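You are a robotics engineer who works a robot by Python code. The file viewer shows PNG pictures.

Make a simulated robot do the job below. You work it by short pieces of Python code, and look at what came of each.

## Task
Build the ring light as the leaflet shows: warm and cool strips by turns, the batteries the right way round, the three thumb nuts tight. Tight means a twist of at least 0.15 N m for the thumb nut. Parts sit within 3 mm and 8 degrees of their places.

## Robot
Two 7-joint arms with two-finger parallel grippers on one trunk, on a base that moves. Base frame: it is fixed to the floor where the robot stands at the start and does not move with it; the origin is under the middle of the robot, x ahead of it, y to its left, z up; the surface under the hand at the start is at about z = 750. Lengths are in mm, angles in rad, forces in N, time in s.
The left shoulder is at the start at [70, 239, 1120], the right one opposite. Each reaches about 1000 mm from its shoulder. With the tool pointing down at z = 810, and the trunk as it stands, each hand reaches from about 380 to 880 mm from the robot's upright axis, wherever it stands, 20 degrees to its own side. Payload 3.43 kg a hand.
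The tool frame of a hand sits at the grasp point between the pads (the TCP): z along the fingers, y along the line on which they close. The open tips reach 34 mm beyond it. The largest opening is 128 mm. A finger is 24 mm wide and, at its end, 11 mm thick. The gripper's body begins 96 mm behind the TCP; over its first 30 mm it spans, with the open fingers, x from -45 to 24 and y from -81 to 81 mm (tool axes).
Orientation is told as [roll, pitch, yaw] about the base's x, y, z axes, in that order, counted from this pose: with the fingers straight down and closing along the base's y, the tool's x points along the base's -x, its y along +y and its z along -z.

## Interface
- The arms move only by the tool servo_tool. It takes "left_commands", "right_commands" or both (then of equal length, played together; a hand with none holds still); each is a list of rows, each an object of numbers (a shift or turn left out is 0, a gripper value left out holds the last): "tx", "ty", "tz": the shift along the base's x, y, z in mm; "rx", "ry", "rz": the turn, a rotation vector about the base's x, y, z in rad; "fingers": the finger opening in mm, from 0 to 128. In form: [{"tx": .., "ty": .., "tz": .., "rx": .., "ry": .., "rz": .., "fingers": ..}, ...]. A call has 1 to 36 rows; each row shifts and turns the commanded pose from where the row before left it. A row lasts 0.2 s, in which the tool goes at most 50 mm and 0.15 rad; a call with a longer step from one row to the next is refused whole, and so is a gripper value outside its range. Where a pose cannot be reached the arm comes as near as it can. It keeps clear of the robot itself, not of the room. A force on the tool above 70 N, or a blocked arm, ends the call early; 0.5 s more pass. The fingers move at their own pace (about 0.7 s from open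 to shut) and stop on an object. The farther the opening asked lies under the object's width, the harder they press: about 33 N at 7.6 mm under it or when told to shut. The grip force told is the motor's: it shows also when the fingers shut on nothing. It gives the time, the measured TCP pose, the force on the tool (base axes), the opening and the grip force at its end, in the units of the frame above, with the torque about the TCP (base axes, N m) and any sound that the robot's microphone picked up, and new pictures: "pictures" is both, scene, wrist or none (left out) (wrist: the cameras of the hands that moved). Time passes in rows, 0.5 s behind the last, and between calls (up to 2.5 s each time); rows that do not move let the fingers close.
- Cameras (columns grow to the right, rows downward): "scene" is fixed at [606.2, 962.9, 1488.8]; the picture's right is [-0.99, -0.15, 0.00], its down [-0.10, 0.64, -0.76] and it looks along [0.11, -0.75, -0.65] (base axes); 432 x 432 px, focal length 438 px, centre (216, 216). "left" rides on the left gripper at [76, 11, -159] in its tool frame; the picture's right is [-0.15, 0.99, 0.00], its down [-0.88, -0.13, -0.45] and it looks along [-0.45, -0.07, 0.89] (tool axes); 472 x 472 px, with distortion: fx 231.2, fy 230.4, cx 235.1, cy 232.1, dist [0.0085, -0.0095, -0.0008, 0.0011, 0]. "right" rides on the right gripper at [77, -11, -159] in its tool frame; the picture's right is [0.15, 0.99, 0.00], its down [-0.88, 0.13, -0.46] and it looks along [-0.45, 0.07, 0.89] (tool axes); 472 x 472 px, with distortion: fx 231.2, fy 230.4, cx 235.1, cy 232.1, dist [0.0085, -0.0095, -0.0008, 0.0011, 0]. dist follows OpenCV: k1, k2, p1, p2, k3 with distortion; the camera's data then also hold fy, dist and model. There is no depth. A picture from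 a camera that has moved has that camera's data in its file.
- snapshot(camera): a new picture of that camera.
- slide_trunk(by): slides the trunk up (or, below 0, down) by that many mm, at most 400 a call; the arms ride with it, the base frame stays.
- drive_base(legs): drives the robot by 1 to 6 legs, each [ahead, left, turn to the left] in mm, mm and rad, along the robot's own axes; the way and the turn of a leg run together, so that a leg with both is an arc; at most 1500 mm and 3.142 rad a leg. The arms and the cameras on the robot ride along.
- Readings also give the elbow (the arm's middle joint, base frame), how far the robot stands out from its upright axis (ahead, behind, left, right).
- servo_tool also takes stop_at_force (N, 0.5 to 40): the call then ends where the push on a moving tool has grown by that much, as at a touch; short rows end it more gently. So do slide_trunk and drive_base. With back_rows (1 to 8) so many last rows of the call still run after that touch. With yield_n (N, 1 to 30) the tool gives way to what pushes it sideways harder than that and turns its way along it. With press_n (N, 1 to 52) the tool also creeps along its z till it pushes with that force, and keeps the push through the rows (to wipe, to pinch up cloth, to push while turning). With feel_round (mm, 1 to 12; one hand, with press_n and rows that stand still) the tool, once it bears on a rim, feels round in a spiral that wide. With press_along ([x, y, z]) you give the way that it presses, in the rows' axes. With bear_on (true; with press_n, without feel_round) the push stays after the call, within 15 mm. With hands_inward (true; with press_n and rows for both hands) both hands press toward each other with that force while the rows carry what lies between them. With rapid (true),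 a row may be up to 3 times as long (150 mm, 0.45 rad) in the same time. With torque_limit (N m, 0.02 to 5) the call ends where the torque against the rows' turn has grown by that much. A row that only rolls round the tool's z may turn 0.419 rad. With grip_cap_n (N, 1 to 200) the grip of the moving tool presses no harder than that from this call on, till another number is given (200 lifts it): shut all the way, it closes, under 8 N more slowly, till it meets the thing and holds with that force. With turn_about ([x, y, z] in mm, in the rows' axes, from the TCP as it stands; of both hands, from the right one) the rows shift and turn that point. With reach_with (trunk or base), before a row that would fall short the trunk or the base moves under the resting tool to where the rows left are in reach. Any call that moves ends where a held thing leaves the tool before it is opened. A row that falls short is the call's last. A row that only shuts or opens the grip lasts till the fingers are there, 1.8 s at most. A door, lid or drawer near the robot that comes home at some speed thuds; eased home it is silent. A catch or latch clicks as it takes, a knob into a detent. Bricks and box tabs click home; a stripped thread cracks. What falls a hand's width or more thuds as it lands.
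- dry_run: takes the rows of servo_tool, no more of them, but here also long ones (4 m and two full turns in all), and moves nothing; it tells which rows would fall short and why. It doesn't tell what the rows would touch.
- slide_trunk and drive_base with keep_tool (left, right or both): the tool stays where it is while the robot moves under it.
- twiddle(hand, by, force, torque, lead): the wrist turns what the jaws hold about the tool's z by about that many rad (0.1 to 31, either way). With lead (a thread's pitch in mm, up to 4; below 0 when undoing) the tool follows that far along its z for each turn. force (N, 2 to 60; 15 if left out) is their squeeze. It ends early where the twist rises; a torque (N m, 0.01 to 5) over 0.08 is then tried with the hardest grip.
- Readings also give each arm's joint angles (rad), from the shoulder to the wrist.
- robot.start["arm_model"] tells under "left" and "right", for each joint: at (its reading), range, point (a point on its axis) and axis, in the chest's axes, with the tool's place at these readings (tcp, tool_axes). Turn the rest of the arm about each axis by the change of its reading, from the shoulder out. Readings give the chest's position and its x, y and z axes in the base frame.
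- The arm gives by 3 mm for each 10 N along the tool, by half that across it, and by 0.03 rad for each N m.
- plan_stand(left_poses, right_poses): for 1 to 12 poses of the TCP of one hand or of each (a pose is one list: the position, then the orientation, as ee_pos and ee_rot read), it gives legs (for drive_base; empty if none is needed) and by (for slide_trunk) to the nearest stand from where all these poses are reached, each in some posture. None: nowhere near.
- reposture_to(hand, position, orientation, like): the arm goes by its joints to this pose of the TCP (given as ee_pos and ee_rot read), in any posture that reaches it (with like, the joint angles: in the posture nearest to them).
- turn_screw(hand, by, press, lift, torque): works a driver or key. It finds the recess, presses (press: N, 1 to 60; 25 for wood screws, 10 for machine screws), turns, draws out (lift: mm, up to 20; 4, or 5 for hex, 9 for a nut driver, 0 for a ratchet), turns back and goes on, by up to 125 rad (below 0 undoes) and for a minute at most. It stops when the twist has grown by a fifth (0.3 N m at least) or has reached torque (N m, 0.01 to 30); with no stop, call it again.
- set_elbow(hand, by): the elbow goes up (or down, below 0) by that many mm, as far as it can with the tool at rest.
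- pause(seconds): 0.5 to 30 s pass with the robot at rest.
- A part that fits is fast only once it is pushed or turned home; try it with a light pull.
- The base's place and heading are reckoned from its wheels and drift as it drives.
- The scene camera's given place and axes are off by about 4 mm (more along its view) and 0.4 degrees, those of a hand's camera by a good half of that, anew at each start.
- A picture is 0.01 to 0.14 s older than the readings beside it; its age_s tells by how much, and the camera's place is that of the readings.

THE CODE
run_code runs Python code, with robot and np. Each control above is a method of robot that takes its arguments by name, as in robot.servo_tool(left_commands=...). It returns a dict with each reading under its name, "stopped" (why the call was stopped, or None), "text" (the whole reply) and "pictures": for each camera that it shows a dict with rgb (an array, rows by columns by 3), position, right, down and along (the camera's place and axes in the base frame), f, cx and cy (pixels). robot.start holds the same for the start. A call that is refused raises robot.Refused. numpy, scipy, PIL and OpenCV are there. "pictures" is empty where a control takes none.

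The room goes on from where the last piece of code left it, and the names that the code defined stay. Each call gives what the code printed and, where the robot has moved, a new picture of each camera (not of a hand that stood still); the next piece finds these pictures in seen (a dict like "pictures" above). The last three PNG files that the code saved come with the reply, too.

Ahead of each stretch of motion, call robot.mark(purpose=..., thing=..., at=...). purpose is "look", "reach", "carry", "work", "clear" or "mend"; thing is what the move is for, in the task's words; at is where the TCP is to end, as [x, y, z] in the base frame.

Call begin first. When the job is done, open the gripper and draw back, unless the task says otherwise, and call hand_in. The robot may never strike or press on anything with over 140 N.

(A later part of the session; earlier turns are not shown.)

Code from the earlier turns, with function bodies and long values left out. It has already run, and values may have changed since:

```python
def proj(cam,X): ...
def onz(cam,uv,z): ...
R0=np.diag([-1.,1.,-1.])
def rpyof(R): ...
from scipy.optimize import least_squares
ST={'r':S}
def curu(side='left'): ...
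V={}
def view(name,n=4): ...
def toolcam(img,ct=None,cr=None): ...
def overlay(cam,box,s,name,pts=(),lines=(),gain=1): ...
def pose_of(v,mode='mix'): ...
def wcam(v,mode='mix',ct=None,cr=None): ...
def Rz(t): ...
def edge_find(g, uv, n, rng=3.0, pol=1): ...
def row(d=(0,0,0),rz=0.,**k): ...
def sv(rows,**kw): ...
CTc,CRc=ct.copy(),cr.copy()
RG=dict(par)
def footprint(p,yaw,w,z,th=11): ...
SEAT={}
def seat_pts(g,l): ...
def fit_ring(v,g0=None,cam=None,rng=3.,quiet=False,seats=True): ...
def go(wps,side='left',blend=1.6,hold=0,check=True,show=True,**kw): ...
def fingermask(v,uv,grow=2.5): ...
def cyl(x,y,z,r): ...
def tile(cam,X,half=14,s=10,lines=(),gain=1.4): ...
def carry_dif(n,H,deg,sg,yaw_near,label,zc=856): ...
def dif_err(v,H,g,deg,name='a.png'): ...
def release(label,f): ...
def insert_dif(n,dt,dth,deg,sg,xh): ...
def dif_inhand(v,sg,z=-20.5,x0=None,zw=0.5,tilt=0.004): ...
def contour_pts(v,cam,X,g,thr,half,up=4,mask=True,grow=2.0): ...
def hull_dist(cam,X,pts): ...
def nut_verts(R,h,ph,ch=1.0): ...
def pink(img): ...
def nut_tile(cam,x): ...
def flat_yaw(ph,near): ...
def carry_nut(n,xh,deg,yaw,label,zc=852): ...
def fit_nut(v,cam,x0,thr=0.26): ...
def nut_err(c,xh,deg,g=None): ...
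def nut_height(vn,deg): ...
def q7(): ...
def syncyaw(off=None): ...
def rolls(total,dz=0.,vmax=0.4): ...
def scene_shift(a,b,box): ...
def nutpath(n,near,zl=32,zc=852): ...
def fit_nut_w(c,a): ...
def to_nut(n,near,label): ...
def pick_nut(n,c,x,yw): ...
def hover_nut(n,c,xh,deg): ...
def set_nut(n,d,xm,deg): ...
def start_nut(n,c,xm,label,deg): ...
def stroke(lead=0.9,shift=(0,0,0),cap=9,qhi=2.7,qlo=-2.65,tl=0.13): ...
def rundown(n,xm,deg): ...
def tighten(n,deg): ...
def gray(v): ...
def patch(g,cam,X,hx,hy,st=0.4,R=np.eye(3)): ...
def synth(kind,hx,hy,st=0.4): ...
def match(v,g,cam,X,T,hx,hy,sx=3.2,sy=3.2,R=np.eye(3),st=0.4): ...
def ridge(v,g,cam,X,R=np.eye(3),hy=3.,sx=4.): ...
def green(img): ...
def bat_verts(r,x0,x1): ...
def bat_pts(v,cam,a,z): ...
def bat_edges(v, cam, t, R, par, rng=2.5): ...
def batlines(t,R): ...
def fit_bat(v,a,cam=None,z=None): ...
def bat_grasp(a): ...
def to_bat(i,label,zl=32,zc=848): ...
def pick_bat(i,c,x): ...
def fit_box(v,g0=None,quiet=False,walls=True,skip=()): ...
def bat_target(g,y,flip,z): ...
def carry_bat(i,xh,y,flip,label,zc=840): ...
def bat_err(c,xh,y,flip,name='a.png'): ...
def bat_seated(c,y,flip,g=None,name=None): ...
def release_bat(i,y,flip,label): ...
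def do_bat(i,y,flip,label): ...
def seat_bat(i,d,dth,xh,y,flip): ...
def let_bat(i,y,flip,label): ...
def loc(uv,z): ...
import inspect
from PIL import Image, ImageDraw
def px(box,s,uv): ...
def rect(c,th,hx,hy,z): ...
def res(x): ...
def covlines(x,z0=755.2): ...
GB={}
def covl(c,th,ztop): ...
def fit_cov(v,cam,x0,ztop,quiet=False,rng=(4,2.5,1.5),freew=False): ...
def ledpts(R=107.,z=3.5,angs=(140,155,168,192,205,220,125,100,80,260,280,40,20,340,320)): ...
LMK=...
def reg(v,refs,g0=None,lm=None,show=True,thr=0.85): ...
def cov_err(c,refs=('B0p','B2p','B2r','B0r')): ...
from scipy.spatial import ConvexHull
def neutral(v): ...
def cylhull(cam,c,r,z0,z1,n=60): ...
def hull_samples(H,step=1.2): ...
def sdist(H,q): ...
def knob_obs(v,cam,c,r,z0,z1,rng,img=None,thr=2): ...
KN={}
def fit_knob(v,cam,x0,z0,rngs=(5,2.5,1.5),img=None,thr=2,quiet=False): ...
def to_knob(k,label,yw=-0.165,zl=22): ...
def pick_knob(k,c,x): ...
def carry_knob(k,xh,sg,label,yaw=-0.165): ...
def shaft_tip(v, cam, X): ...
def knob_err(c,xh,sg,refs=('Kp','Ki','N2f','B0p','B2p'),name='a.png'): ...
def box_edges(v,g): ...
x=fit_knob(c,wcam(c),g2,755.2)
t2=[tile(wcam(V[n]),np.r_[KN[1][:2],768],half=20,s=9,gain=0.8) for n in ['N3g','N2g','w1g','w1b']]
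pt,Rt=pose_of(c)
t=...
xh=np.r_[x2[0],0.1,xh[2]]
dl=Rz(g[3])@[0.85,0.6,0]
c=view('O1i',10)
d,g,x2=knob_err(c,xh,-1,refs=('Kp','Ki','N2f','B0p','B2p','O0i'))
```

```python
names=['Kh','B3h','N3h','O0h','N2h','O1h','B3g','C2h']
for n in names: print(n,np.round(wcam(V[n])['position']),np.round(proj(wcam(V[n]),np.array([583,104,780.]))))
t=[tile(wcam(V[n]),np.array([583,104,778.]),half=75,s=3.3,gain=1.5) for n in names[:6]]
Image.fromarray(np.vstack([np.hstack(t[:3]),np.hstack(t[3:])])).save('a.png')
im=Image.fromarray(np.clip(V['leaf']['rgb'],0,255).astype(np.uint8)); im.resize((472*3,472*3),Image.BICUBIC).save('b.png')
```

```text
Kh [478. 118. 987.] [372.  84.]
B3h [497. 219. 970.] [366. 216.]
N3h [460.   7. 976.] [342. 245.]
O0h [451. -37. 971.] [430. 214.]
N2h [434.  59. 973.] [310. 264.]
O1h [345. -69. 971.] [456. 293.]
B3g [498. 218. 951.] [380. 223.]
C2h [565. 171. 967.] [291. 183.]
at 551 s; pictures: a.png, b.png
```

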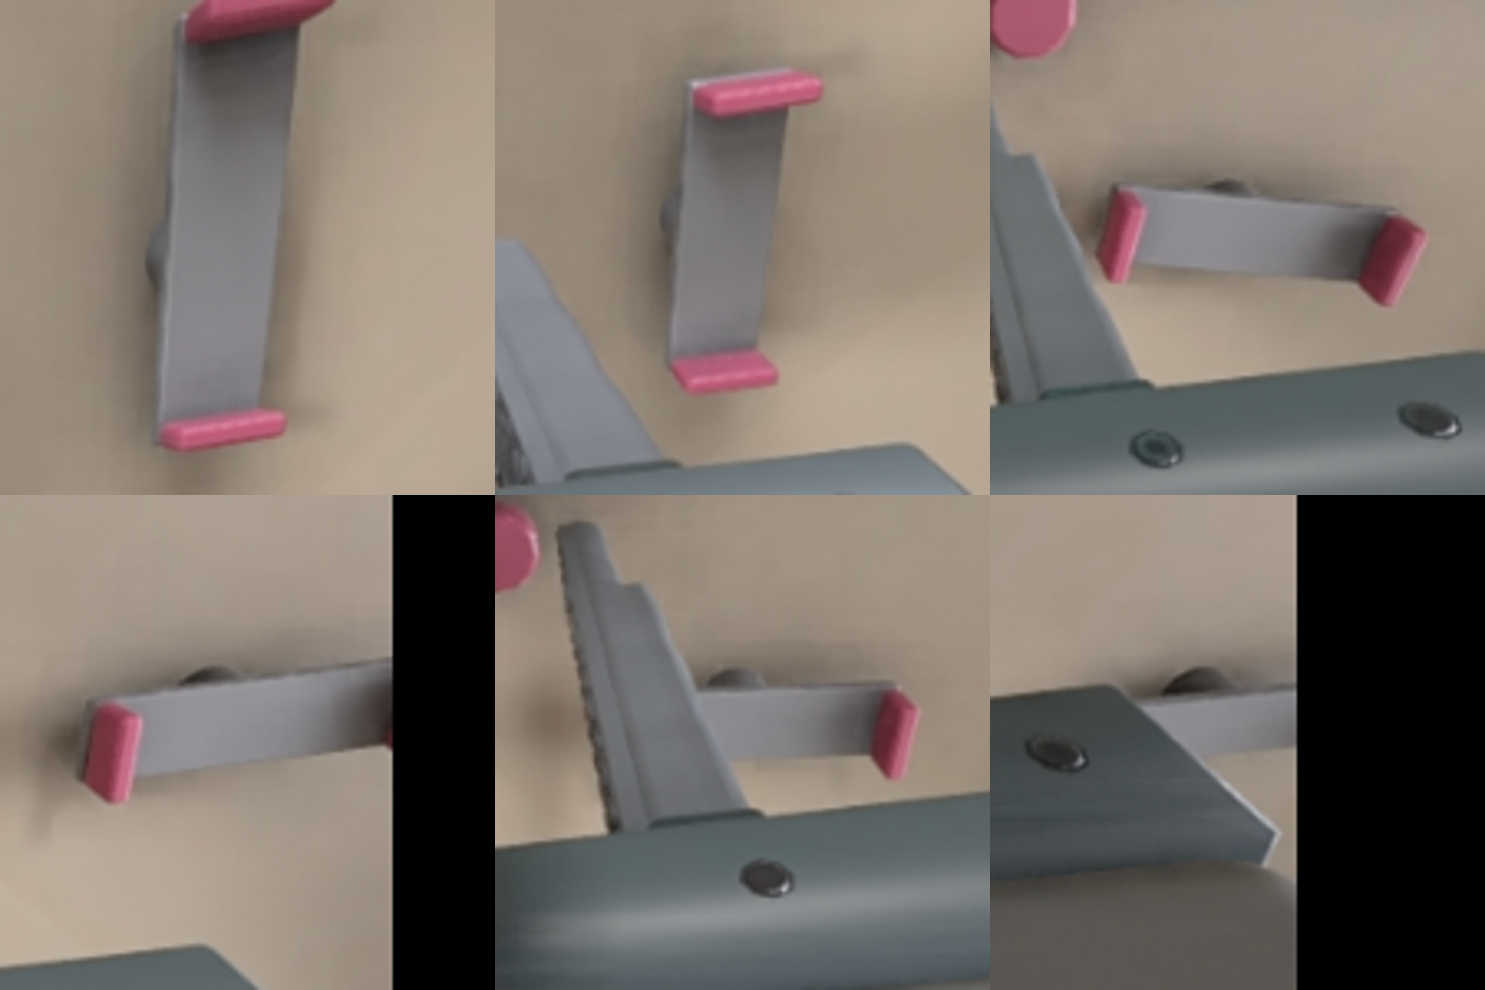

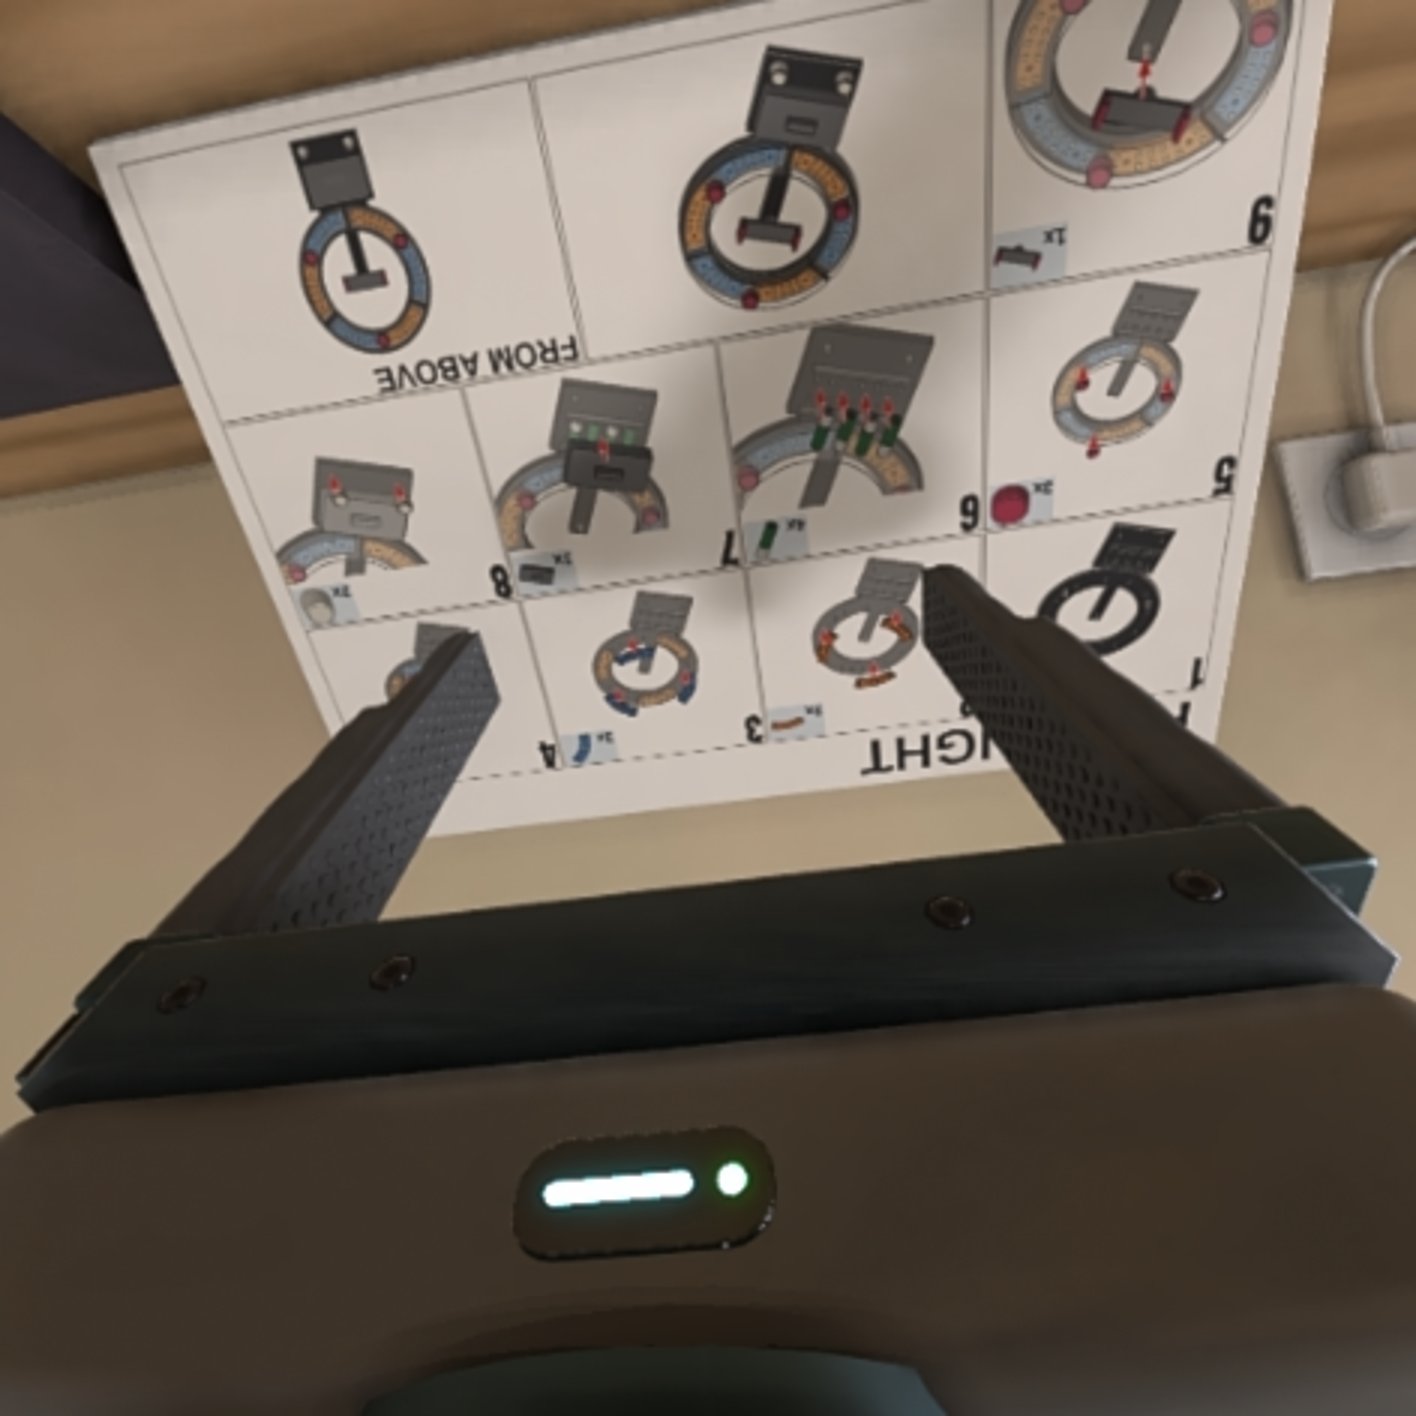

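```python
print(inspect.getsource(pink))
def boxpts(c,th,x0,x1,y0,y1,z0,z1): return np.array([[a,b,z] for a in (x0,x1) for b in (y0,y1) for z in (z0,z1)])@Rz(th).T+[c[0],c[1],0]
def hull_of(cam,P): uv=proj(cam,P); return uv[ConvexHull(uv).vertices]
def sil_obs(v,H,img,rng,thr,corner=2.0,keep=None):
    p,n=hull_samples(H,1.2); ok=fingermask(v,p,3.)&(np.linalg.norm(p[:,None]-H[None],axis=2).min(1)>corner)
    if keep is not None: ok&=keep(p)
    if not ok.any(): return np.zeros((0,2))
    off,st=edge_find(img,p[ok],n[ok],rng,-1); return (p[ok]+off[:,None]*n[ok])[st>thr]
ns=['Kh','B3h','N3h','O0h','N2h','B3g','C2h','Kg','B2h']
# x,y,th, jaw half width, y in, y out, z0, z1
x=np.r_[582,104,-0.17,13.5,35.,41.,774.,792.,np.zeros(2*len(ns))]
def jaw(x,i,sg): return boxpts(x[:2]+x[8+2*i:10+2*i],x[2],-x[3],x[3],sg*x[4],sg*x[5],x[6],x[7])
for rng in (7,5,3,2):
    ob=[(i,sg,sil_obs(V[n],hull_of(wcam(V[n]),jaw(x,i,sg)),pink(V[n]),rng,4)) for i,n in enumerate(ns) for sg in (1,-1)]
    ob=[o for o in ob if len(o[2])>5]; cams=[wcam(V[n]) for n in ns]
    s=least_squares(lambda x:np.r_[np.concatenate([sdist(hull_of(cams[i],jaw(x,i,sg)),q) for i,sg,q in ob]),x[8:]*1.5],x,loss='soft_l1',f_scale=0.4); x=s.x
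    print(np.round(x[:8],3),np.median(np.abs(s.fun)).round(2))
CP=x; print(np.round(x[8:],1))
cl=lambda H:np.vstack([H,H[:1]])
def boxl(P): return [P[[0,1,3,2,0]],P[[4,5,7,6,4]],P[[0,4]],P[[1,5]],P[[2,6]],P[[3,7]]]
t=[]
for i,n in enumerate(ns[:6]):
    cc=x[:2]+x[8+2*i:10+2*i]
    t.append(tile(cams[i],np.array([583,104,778.]),half=75,s=3.3,gain=1.5,lines=boxl(jaw(x,i,1))+boxl(jaw(x,i,-1))+[cyl(*cc,755.2,10)]))
Image.fromarray(np.vstack([np.hstack(t[:3]),np.hstack(t[3:])])).save('a.png')
```

```text
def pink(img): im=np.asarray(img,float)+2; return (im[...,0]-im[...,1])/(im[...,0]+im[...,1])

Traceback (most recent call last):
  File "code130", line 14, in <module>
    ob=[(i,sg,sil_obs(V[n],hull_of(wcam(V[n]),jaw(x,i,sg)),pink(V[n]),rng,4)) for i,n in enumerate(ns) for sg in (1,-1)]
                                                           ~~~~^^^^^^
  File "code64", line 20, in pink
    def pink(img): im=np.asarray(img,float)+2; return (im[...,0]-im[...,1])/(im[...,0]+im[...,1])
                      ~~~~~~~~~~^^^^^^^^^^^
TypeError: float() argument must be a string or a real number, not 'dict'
at 551 s; pictures: none, as the robot has not moved
```

```python
def pk(v): a=np.asarray(v['rgb'],float); return a[...,0]+0.3*a[...,2]-1.5*a[...,1]
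x=np.r_[582,104,-0.17,13.5,35.,41.,774.,792.,np.zeros(2*len(ns))]; cams=[wcam(V[n]) for n in ns]
for rng in (7,5,3,2):
    ob=[(i,sg,sil_obs(V[n],hull_of(cams[i],jaw(x,i,sg)),pk(V[n]),rng,6)) for i,n in enumerate(ns) for sg in (1,-1)]
    ob=[o for o in ob if len(o[2])>5]
    s=least_squares(lambda x:np.r_[np.concatenate([sdist(hull_of(cams[i],jaw(x,i,sg)),q) for i,sg,q in ob]),x[8:]*1.5],x,loss='soft_l1',f_scale=0.4); x=s.x
    print(np.round(x[:8],3),np.median(np.abs(s.fun)).round(2))
CP=x; print(np.round(x[8:],1))
def boxl(P): return [P[[0,1,3,2,0]],P[[4,5,7,6,4]],P[[0,4]],P[[1,5]],P[[2,6]],P[[3,7]]]
t=[]
for i,n in enumerate(ns[:6]):
    cc=x[:2]+x[8+2*i:10+2*i]
    t.append(tile(cams[i],np.array([583,104,778.]),half=75,s=3.4,gain=1.5,lines=boxl(jaw(x,i,1))+boxl(jaw(x,i,-1))+[cyl(*cc,755.2,10)]))
Image.fromarray(np.vstack([np.hstack(t[:3]),np.hstack(t[3:])])).save('a.png')
```

```text
[580.745 110.608  -0.166  12.372  42.061  47.137 774.329 785.561] 0.27
[580.264 106.999  -0.17   12.191  38.482  43.607 774.637 785.997] 0.1
[580.261 106.917  -0.17   12.22   38.232  43.39  774.639 785.979] 0.12
[580.247 106.917  -0.17   12.227  38.237  43.404 774.626 785.969] 0.12
[-0.8  0.2  0.2  0.6  0.6  1.1 -1.3 -0.2 -0.1  0.2  0.5 -0.   0.  -0.4  0.  -0.9 -0.  -0.2]
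at 551 s; pictures: a.png
```

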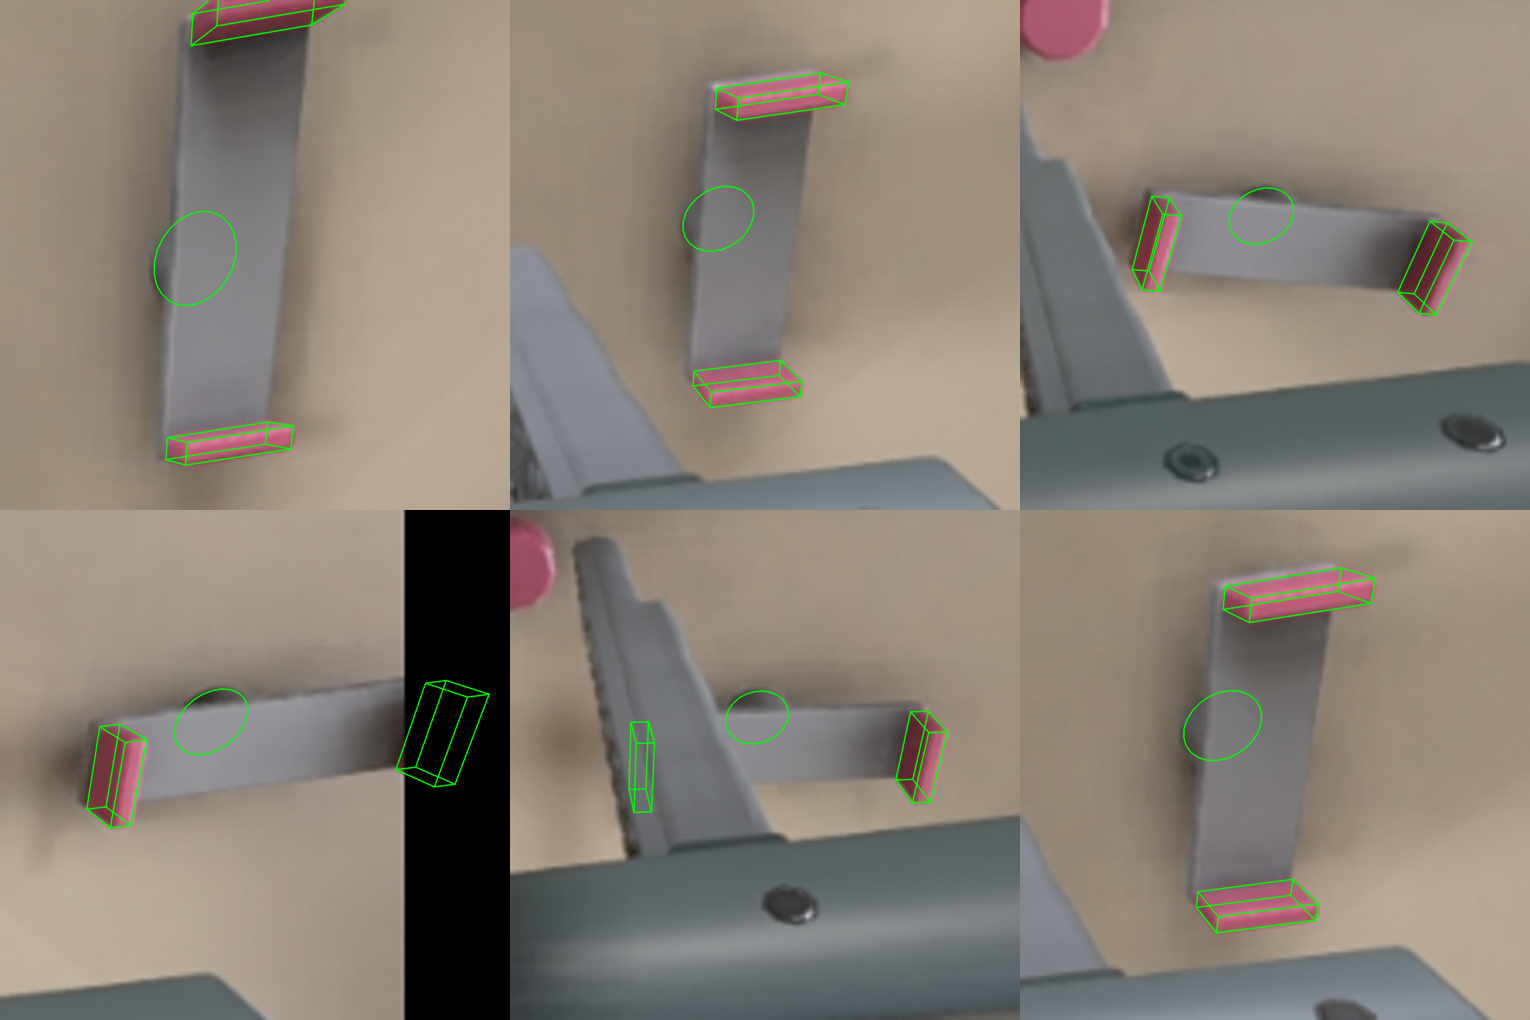

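```python
JW,JI,JO,JZ0,JZ1=12.23,38.24,43.4,19.4,30.8
def jawp(x,sg,z): return boxpts(x[:2],x[2],-JW,JW,sg*JI,sg*JO,z+JZ0,z+JZ1)
def fit_clamp(v,cam,x0,z,rngs=(5,3,2),freez=False):
    x=np.r_[x0[:3],z]; I=pk(v)
    for rng in rngs:
        ob=[]
        for sg in (1,-1):
            H=hull_of(cam,jawp(x,sg,x[3])); p,n=hull_samples(H,0.8); ok=fingermask(v,p,1.)&(np.linalg.norm(p[:,None]-H[None],axis=2).min(1)>1.2)
            off,st=edge_find(I,p[ok],n[ok],rng,-1); ob.append((sg,(p[ok]+off[:,None]*n[ok])[st>5]))
        s=least_squares(lambda y:np.r_[np.concatenate([sdist(hull_of(cam,jawp(y,sg,y[3])),q) for sg,q in ob if len(q)]),(y[3]-z)*(1 if freez else 30),(y[:2]-x0[:2])*0.05],x,loss='soft_l1',f_scale=0.3,x_scale=[1,1,0.02,1]); x=s.x
    print('clamp',np.round(x,3),[len(q) for _,q in ob],np.median(np.abs(s.fun)).round(2)); return x[:3]
def clampl(x,z): return boxl(jawp(x,1,z))+boxl(jawp(x,-1,z))+[cyl(x[0],x[1],z,10)]
release('knob 2',30.)
c=view('O1r',8)
g2=CP[:2].copy(); p0,a0=curu(); yw=CP[2]; dd=np.r_[g2,0]-p0; dd[2]=0; dd/=np.linalg.norm(dd)
robot.mark(purpose='reach',thing='phone clamp',at=[float(g2[0]),float(g2[1]),794.])
r=go([dict(p=p0+[0,0,26],v=20),dict(p=np.r_[(p0+10*dd)[:2],846]),dict(p=np.r_[g2-8*dd[:2],848],a=[0,0,yw],f=101.,v=40),dict(p=np.r_[g2,838],v=25),dict(p=np.r_[g2,824],v=18)],blend=1.8,hold=1)
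c=view('Ph',6); xp=fit_clamp(c,wcam(c),np.r_[g2,yw],755.2)
overlay(wcam(c),(140,150,330,280),7,'a.png',lines=clampl(xp,755.2)+footprint(xp[:2],xp[2],101,772),gain=1.3);
```

```text
t 551.9 stop None pos [489.4, 430.1, 797.0] rot [-0.003, 0.003, -0.163] F [0.1, -0.5, -0.2] M [-0.01, 0.03, 0.01] w 29.6 gf 0.0
   q [1.145, 1.611, -1.44, 2.255, 1.396, -1.332, 0.672] chest [49.3, 5.6, 1123.3] base [47.1, 7.1, -0.172]
    left_mean force : [0.16, -0.13, 1.05]
    right_mean force : [0.38, -0.16, 0.23]
    left joints allow a turn about the tool's z of : [3.665, -2.269]
t 554.9 stop None pos [579.2, 105.9, 825.7] rot [0.006, -0.004, -0.171] F [-0.9, -0.1, -0.3] M [0.03, 0.0, -0.01] w 101.3 gf 0.0
   q [1.281, 0.744, -1.372, 2.112, 1.381, -1.682, 1.337] chest [50.9, 5.9, 1123.5] base [47.0, 7.1, -0.172]
    left joints allow a turn about the tool's z of : [4.363, -1.745]
   rows 14 err [-1.05 -1.02  1.7 ] [ 0.006  -0.004  -0.0013]
clamp [580.299 107.95   -0.17  755.202] [70, 69] 0.1
at 555 s; pictures: scene, left, a.png
```

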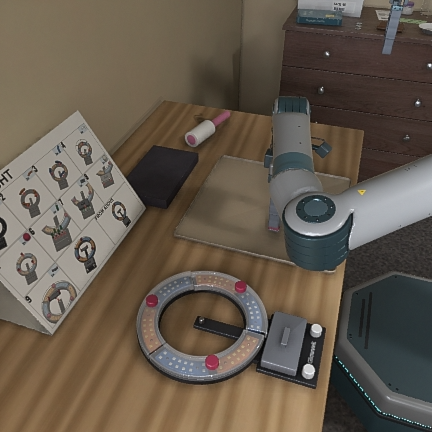

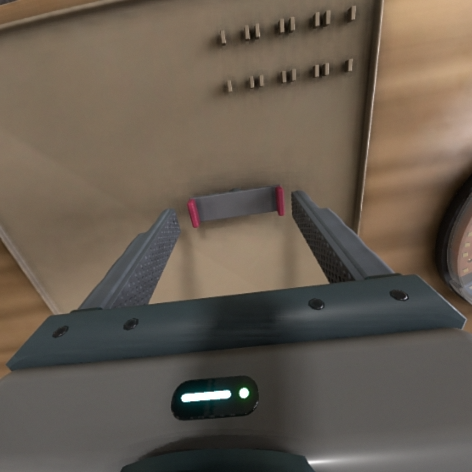

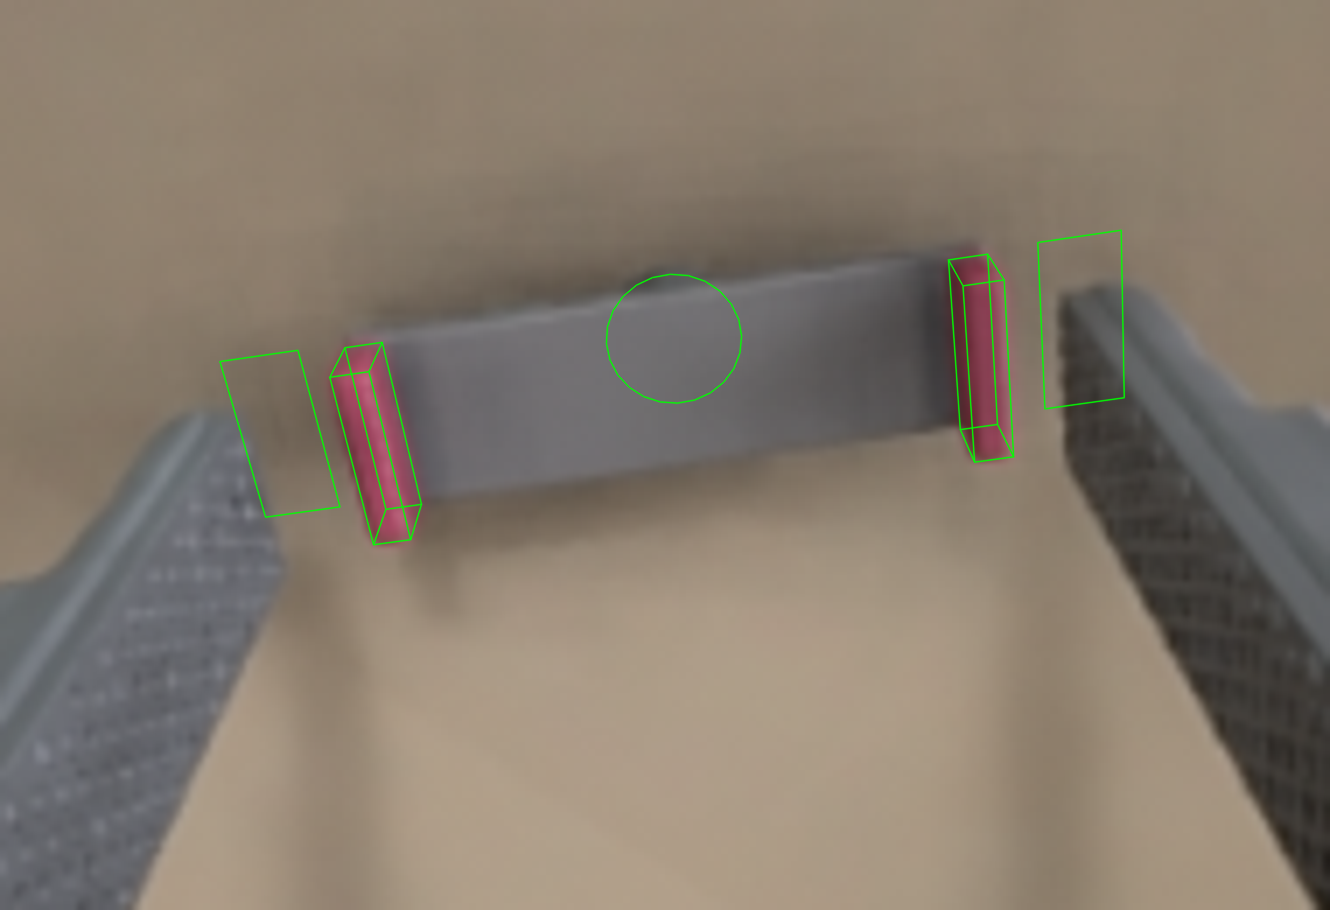

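```python
c=V['Ph']; pt,Rt=pose_of(c); print(pt,rpyof(Rt)); d=np.r_[xp[:2],795.]-pt; dy=xp[2]-rpyof(Rt)[2]; d[:2]-=0.3*(Rz(xp[2])@[0,1,0])[:2]; print(d,dy)
r=sv([row([d[0]*0.5,d[1]*0.5,d[2]*0.22],dy*0.6),row([d[0]*0.4,d[1]*0.4,d[2]*0.28],dy*0.4),row([0,0,d[2]*0.25]),row([0,0,d[2]*0.17]),row([0,0,d[2]*0.08]),row(),row(fingers=0.),row(),row()],grip_cap_n=14)
c=view('Pg',8); zp=755.2-pose_of(c)[0][2]; cam0=toolcam(c['rgb'],R0@CTc,R0@CRc); xh=fit_clamp(c,cam0,np.array([0,0.3,0]),zp); print(zp)
overlay(cam0,(140,150,330,280),7,'a.png',lines=clampl(xh,zp),gain=1.3);
```

```text
[579.6559867  105.35915661 825.7366974 ] [ 0.00524989 -0.00369397 -0.16951908]
[  0.59268566   2.29544359 -30.7366974 ] -0.0004006963614096859
t 557.7 stop None pos [580.1, 107.2, 794.5] rot [0.001, -0.001, -0.171] F [0.2, 0.1, -0.5] M [-0.01, 0.0, 0.03] w 87.5 gf 12.7
   q [1.244, 0.754, -1.412, 2.096, 1.326, -1.63, 1.318] chest [50.7, 4.8, 1121.5] base [47.1, 7.1, -0.172]
    left_mean force : [-0.16, 0.04, -0.03]
    right_mean force : [-0.02, -0.04, -0.11]
    left joints allow a turn about the tool's z of : [4.363, -1.745]
clamp [  0.624  -0.059   0.004 -39.621] [43, 36] 0.4
-39.625353037558625
at 558 s; pictures: scene, left, a.png
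```

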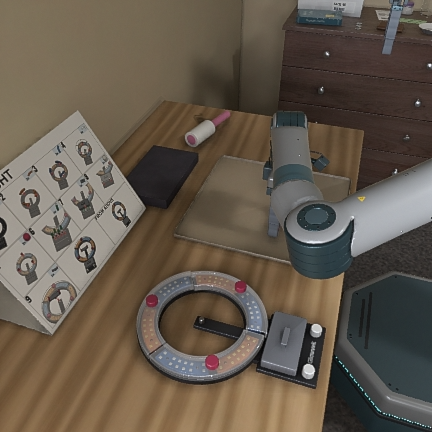

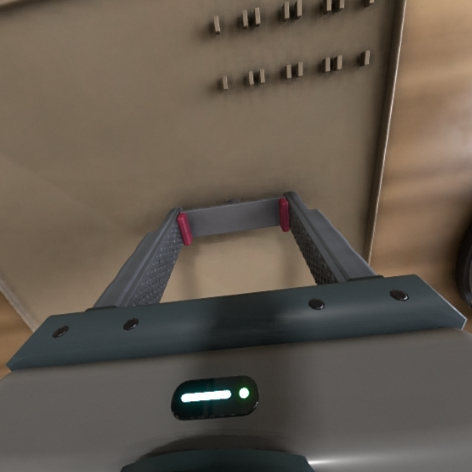

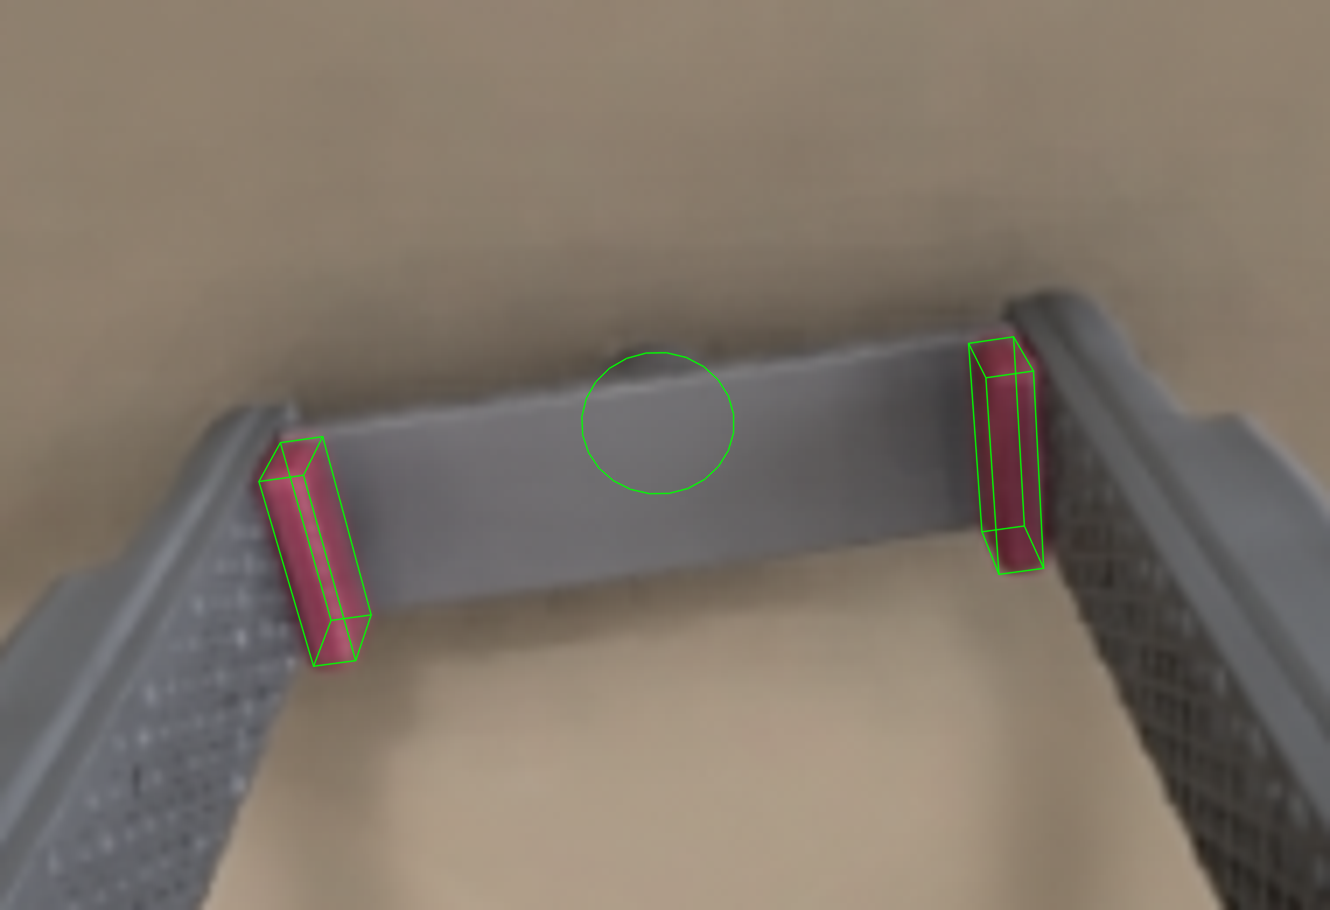

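```python
RING=np.array([713.1,438.8,762.9,-0.164]); PIN=np.array([-0.3,0.1,0.])
t=RING[:3]+Rz(RING[3])@PIN; yaw=RING[3]-xh[2]*0.5; ps=t-Rz(yaw)@np.r_[xh[:2],zp]; p0,a0=curu(); dd=ps-p0; dd[2]=0; dd/=np.linalg.norm(dd); ph=ps+[0,0,15.5]; print(ps,yaw)
robot.mark(purpose='carry',thing='phone clamp',at=[float(v) for v in ps])
r=go([dict(p=p0+[0,0,24],v=15),dict(p=np.r_[(p0+10*dd)[:2],848],v=25),dict(p=np.r_[(ps-8*dd)[:2],860],a=[0,0,yaw],v=38),dict(p=ph+[0,0,22],v=16),dict(p=ph,v=11)],blend=2.0,hold=1)
c=view('Pp',10); cam0=toolcam(c['rgb'],R0@CTc,R0@CRc); x2=fit_clamp(c,cam0,xh,zp)
g=reg(c,('Kp','Ki','B2p','B0p'))
overlay(wcam(c),(90,0,400,290),4,'a.png',gain=1.4,pts=[g[:3]+Rz(g[3])@l[0] for l in LMK]);
```

```text
[712.21439307 439.10849916 802.52535304] -0.1660073495839307
t 561.7 stop None pos [711.1, 440.1, 818.0] rot [0.004, -0.005, -0.162] F [-0.5, -0.2, -0.6] M [-0.01, -0.01, -0.02] w 87.5 gf 13.2
   q [1.265, 1.194, -1.323, 1.56, 1.452, -1.529, 0.363] chest [49.8, 5.5, 1121.9] base [47.1, 7.1, -0.172]
    left joints allow a turn about the tool's z of : [3.316, -2.618]
   rows 19 err [-1.11  0.99 -0.03] [ 0.004 -0.005  0.004]
clamp [  0.639  -0.014   0.004 -39.621] [43, 37] 0.38
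reg [711.266 440.549 763.392  -0.164] [7, 8, 9, 10, 11, 14, 15, 7, 8, 9, 10, 11, 7, 8, 15, 7] 0.23 holder [545.44 468.   763.39]
at 562 s; pictures: scene, left, a.png
```

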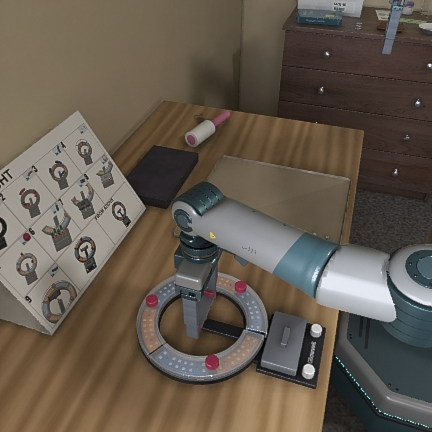

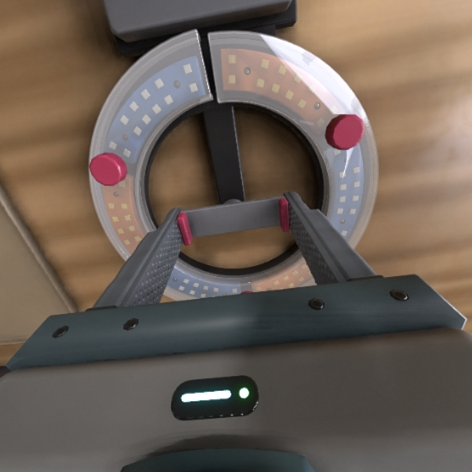

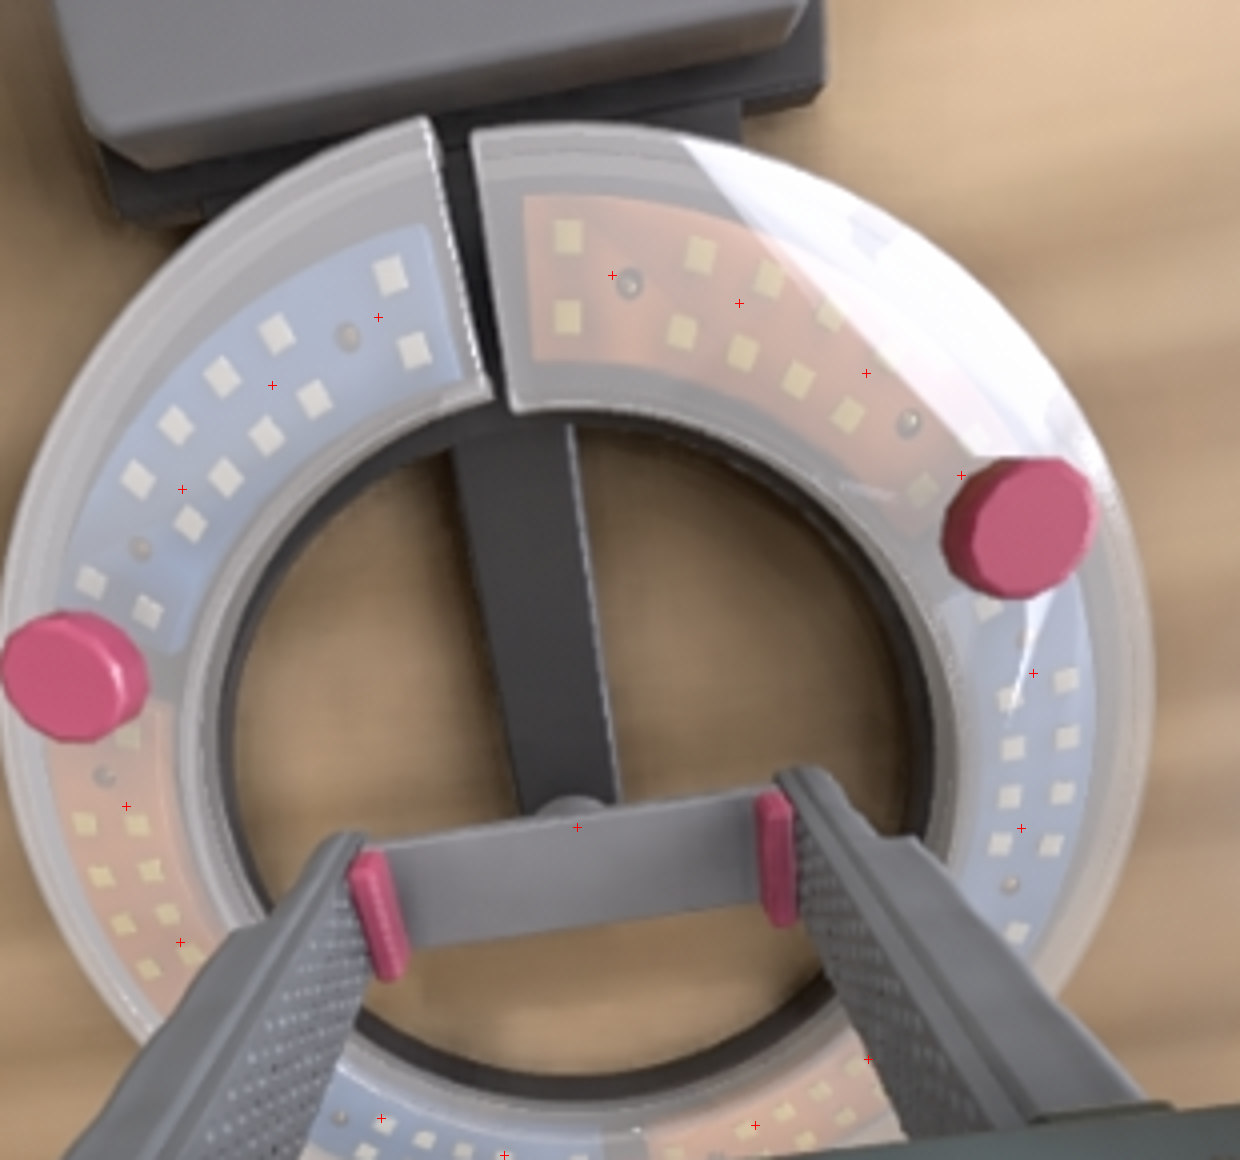

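```python
def ring_edges(v,g):
    cam=wcam(v); G=gray(v); g=np.array(g,float); g0=g.copy(); par=np.array([83.,11.,12.5])
    for rng in (6,3,2):
        R=Rz(g[3]); cl=R.T@(cam['position']-g[:3]); ob=[]; oa=[]
        an=np.radians(np.arange(0,360,3.)); an=an[np.abs(np.degrees(an)-180)>14]; e=np.c_[np.cos(an),np.sin(an),0*an]
        far=((cl[:2]*e[:,:2]).sum(1)<par[0]); z=np.where(far,-par[1],0.); P=e*par[0]+np.c_[0*z,0*z,z]
        W=P@R.T+g[:3]; uv=proj(cam,W); n=proj(cam,W-e@R.T)-uv; n/=np.linalg.norm(n,axis=1)[:,None]; ok=fingermask(v,uv,4)&(np.abs(np.abs(P[:,1])-0)>-1)
        off,st=edge_find(G,uv[ok],n[ok],rng,1); ob=[(u,f) for u,f,s_ in zip(uv[ok]+off[:,None]*n[ok],far[ok],st) if s_>4]
        for sg in (1,-1):
            P=np.array([[x,sg*par[2],0.] for x in np.arange(-72,-24,3.)]); W=P@R.T+g[:3]; uv=proj(cam,W); n=proj(cam,W+sg*R[:,1])-uv; n/=np.linalg.norm(n,axis=1)[:,None]
            off,st=edge_find(G,uv,n,rng,1); oa+=[(u,sg) for u,s_ in zip(uv+off[:,None]*n,st) if s_>3]
        def res(x):
            R=Rz(x[3]); a=[np.linalg.norm((onz(cam,u,x[2]-(x[5] if f else 0))-x[:3])[:2])-x[4] for u,f in ob]; b=[(R.T@(onz(cam,u,x[2])-x[:3]))[1]-sg*x[6] for u,sg in oa]
            return np.r_[a,0.5*np.array(b),(x[2]-g0[2])*2,(x[3]-g0[3])*200,(x[5]-11.5)*2]
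        s=least_squares(res,np.r_[g,par],loss='soft_l1',f_scale=0.25,x_scale=[1,1,1,0.005,1,1,1]); g=s.x[:4]; par=s.x[4:]
    print('edges',np.round(s.x,3),len(ob),len(oa),np.median(np.abs(s.fun)).round(2)); return g,par
c=V['Pp']; ge,par=ring_edges(c,g)
try: gr=fit_ring(c)
except Exception as e: print(e)
print(pose_of(c)[0])
```

```text
edges [713.658 436.622 763.406  -0.154  83.393  11.51   13.814] 71 31 0.39
ring [713.208 438.738 762.419  -0.161] [0, 0] 0 [6, 3, 8, 9, 5, 9] 0.215
[711.99526022 439.70671058 817.87179025]
at 562 s; pictures: none, as the robot has not moved
```

```python
print(RG); l=list(SEAT.values())[0][1]; print(l, np.round(seat_pts(np.zeros(4),l),1)[:4])
for n in ['Kp','B2p','B1p','N2f']:
    a=fit_ring(V[n],quiet=True); print(n,np.round(a,3),np.round(GB[n],3))
cam=wcam(c); R=Rz(gr[3]); pt,Rt=pose_of(c); Rw=Rt@R0.T; cen=pt+Rw@np.r_[x2[:2],zp]
an=np.linspace(0,2*np.pi,120); ci=lambda r,z:np.c_[r*np.cos(an),r*np.sin(an),0*an+z]@R.T+gr[:3]
L=[ci(83,0),ci(83,-12)]+[np.array([[-82,s*12.5,0],[-12,s*12.5,0]])@R.T+gr[:3] for s in (1,-1)]+[cyl(*cen,10)]
overlay(cam,(135,90,335,285),6,'a.png',lines=L,gain=1.8)
print('to seat',np.round(R.T@(gr[:3]+R@PIN-cen),2))
```

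```text
{'Ro': np.float64(129.2353210397419), 'Ri': np.float64(85.32533266779757), 'eb': np.float64(0.4780198985224726), 'hp': np.float64(6.4647188997384895), 'Rh': np.float64(107.47285139411449)}
[-93.33435387  54.06447248   8.40557136   2.60149035] [[ -74.5   77.3    8.4]
 [-105.    26.5    8.4]
 [ -62.2   79.8    9.1]
 [ -69.5   89.5    9.1]]
Kp [712.925 438.058 761.684  -0.165] [712.554 438.137 762.425  -0.166]
B2p [714.083 438.794 763.323  -0.165] [713.905 438.893 763.688  -0.164]
B1p [712.459 438.856 763.59   -0.163] [712.625 438.806 763.825  -0.164]
N2f [713.935 438.946 761.795  -0.17 ] [713.604 439.085 763.259  -0.165]
to seat [  0.2   -0.83 -15.83]
at 562 s; pictures: a.png
```

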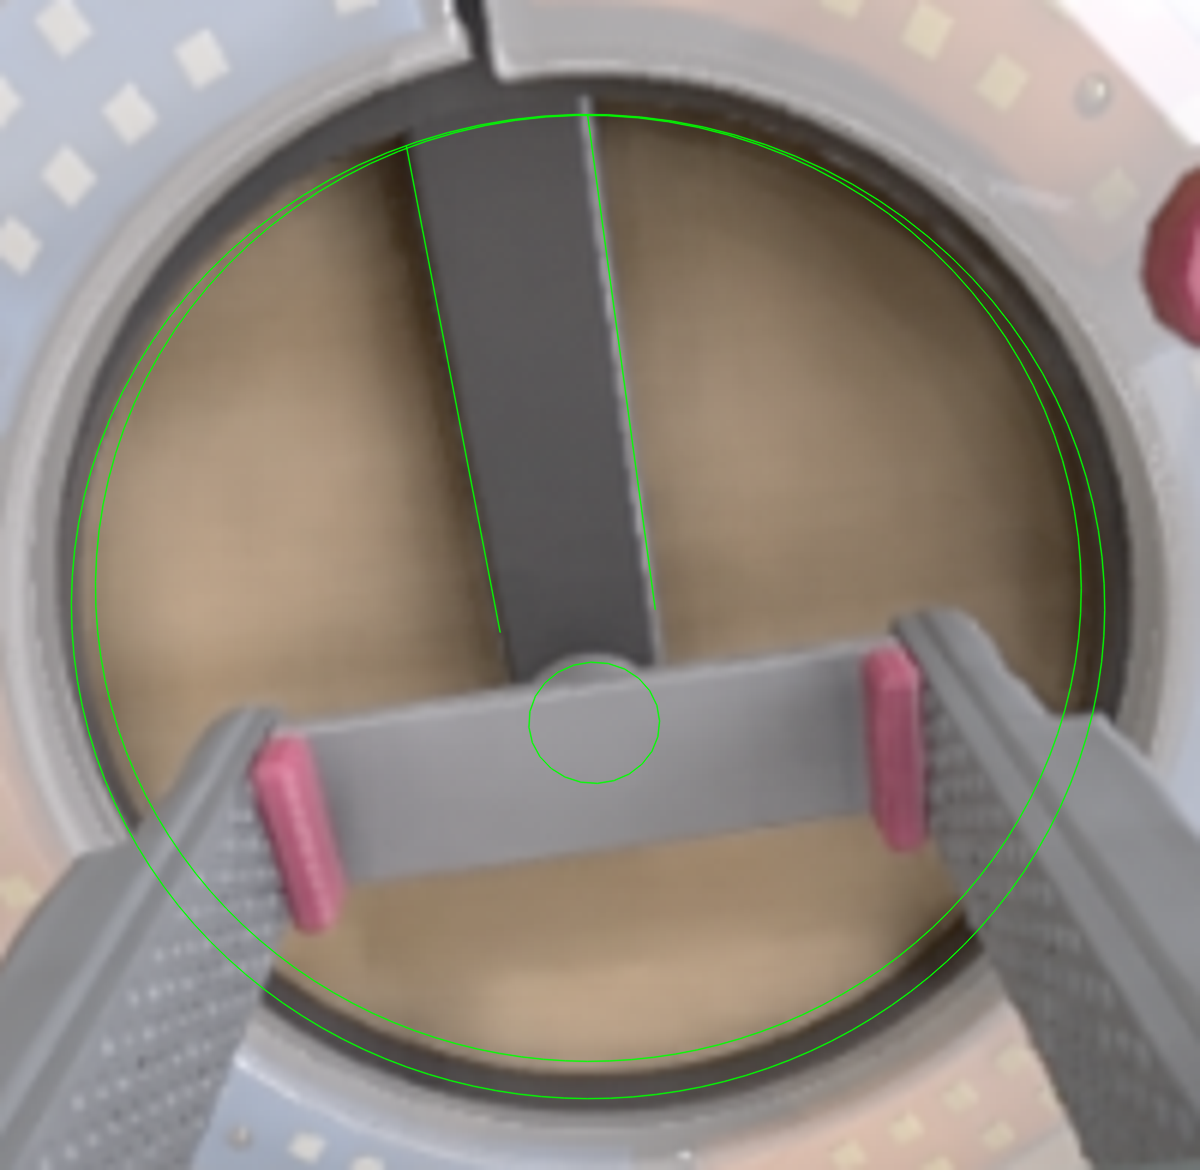

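```python
def clamp_err(c,name='a.png'):
    cam0=toolcam(c['rgb'],R0@CTc,R0@CRc); x2=fit_clamp(c,cam0,xh,zp); gr=fit_ring(c); R=Rz(gr[3]); pt,Rt=pose_of(c); Rw=Rt@R0.T; cen=pt+Rw@np.r_[x2[:2],zp]
    d=gr[:3]+R@PIN-cen; print('to seat',np.round(R.T@d,2),'turn',round(gr[3]-rpyof(Rt)[2]-x2[2],4))
    overlay(wcam(c),(135,90,335,285),6,name,lines=[np.array([[-82,s*12.5,0],[-12,s*12.5,0]])@R.T+gr[:3] for s in (1,-1)]+[cyl(*cen,10)],gain=1.6); return d
dl=R@[0.15,-0.6,0]
r=sv([row(dl*0.7+[0,0,-1.5]),row(dl*0.3+[0,0,-1.7])]+[row([0,0,-1.5])]*11,stop_at_force=6)
c=view('Pi',10); d=clamp_err(c)
```

```text
t 564.3 stop stopped in row 11 (left hand): the force on the tool changed by as much as was asked; the commanded pose now lies on the row's line, as far along as the tool got pos [711.7, 440.6, 806.4] rot [0.002, -0.005, -0.162] F [0.3, -1.9, 0.6] M [-0.03, -0.03, -0.02] w 87.5 gf 13.3
   q [1.246, 1.189, -1.323, 1.553, 1.447, -1.51, 0.361] chest [49.8, 5.2, 1121.8] base [47.1, 7.1, -0.172]
    left joints allow a turn about the tool's z of : [3.316, -2.618]
    stopped in row 11 (left hand) : the force on the tool changed by as much as was asked; the commanded pose now lies on the row's line, as far along as the tool got
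clamp [  0.655  -0.024   0.004 -39.621] [43, 37] 0.39
ring [713.082 440.076 762.585  -0.162] [0, 0] 0 [2, 8, 9, 3, 11] 0.215
to seat [-0.44 -0.32 -4.91] turn -0.0031
at 564 s; pictures: scene, left, a.png
```

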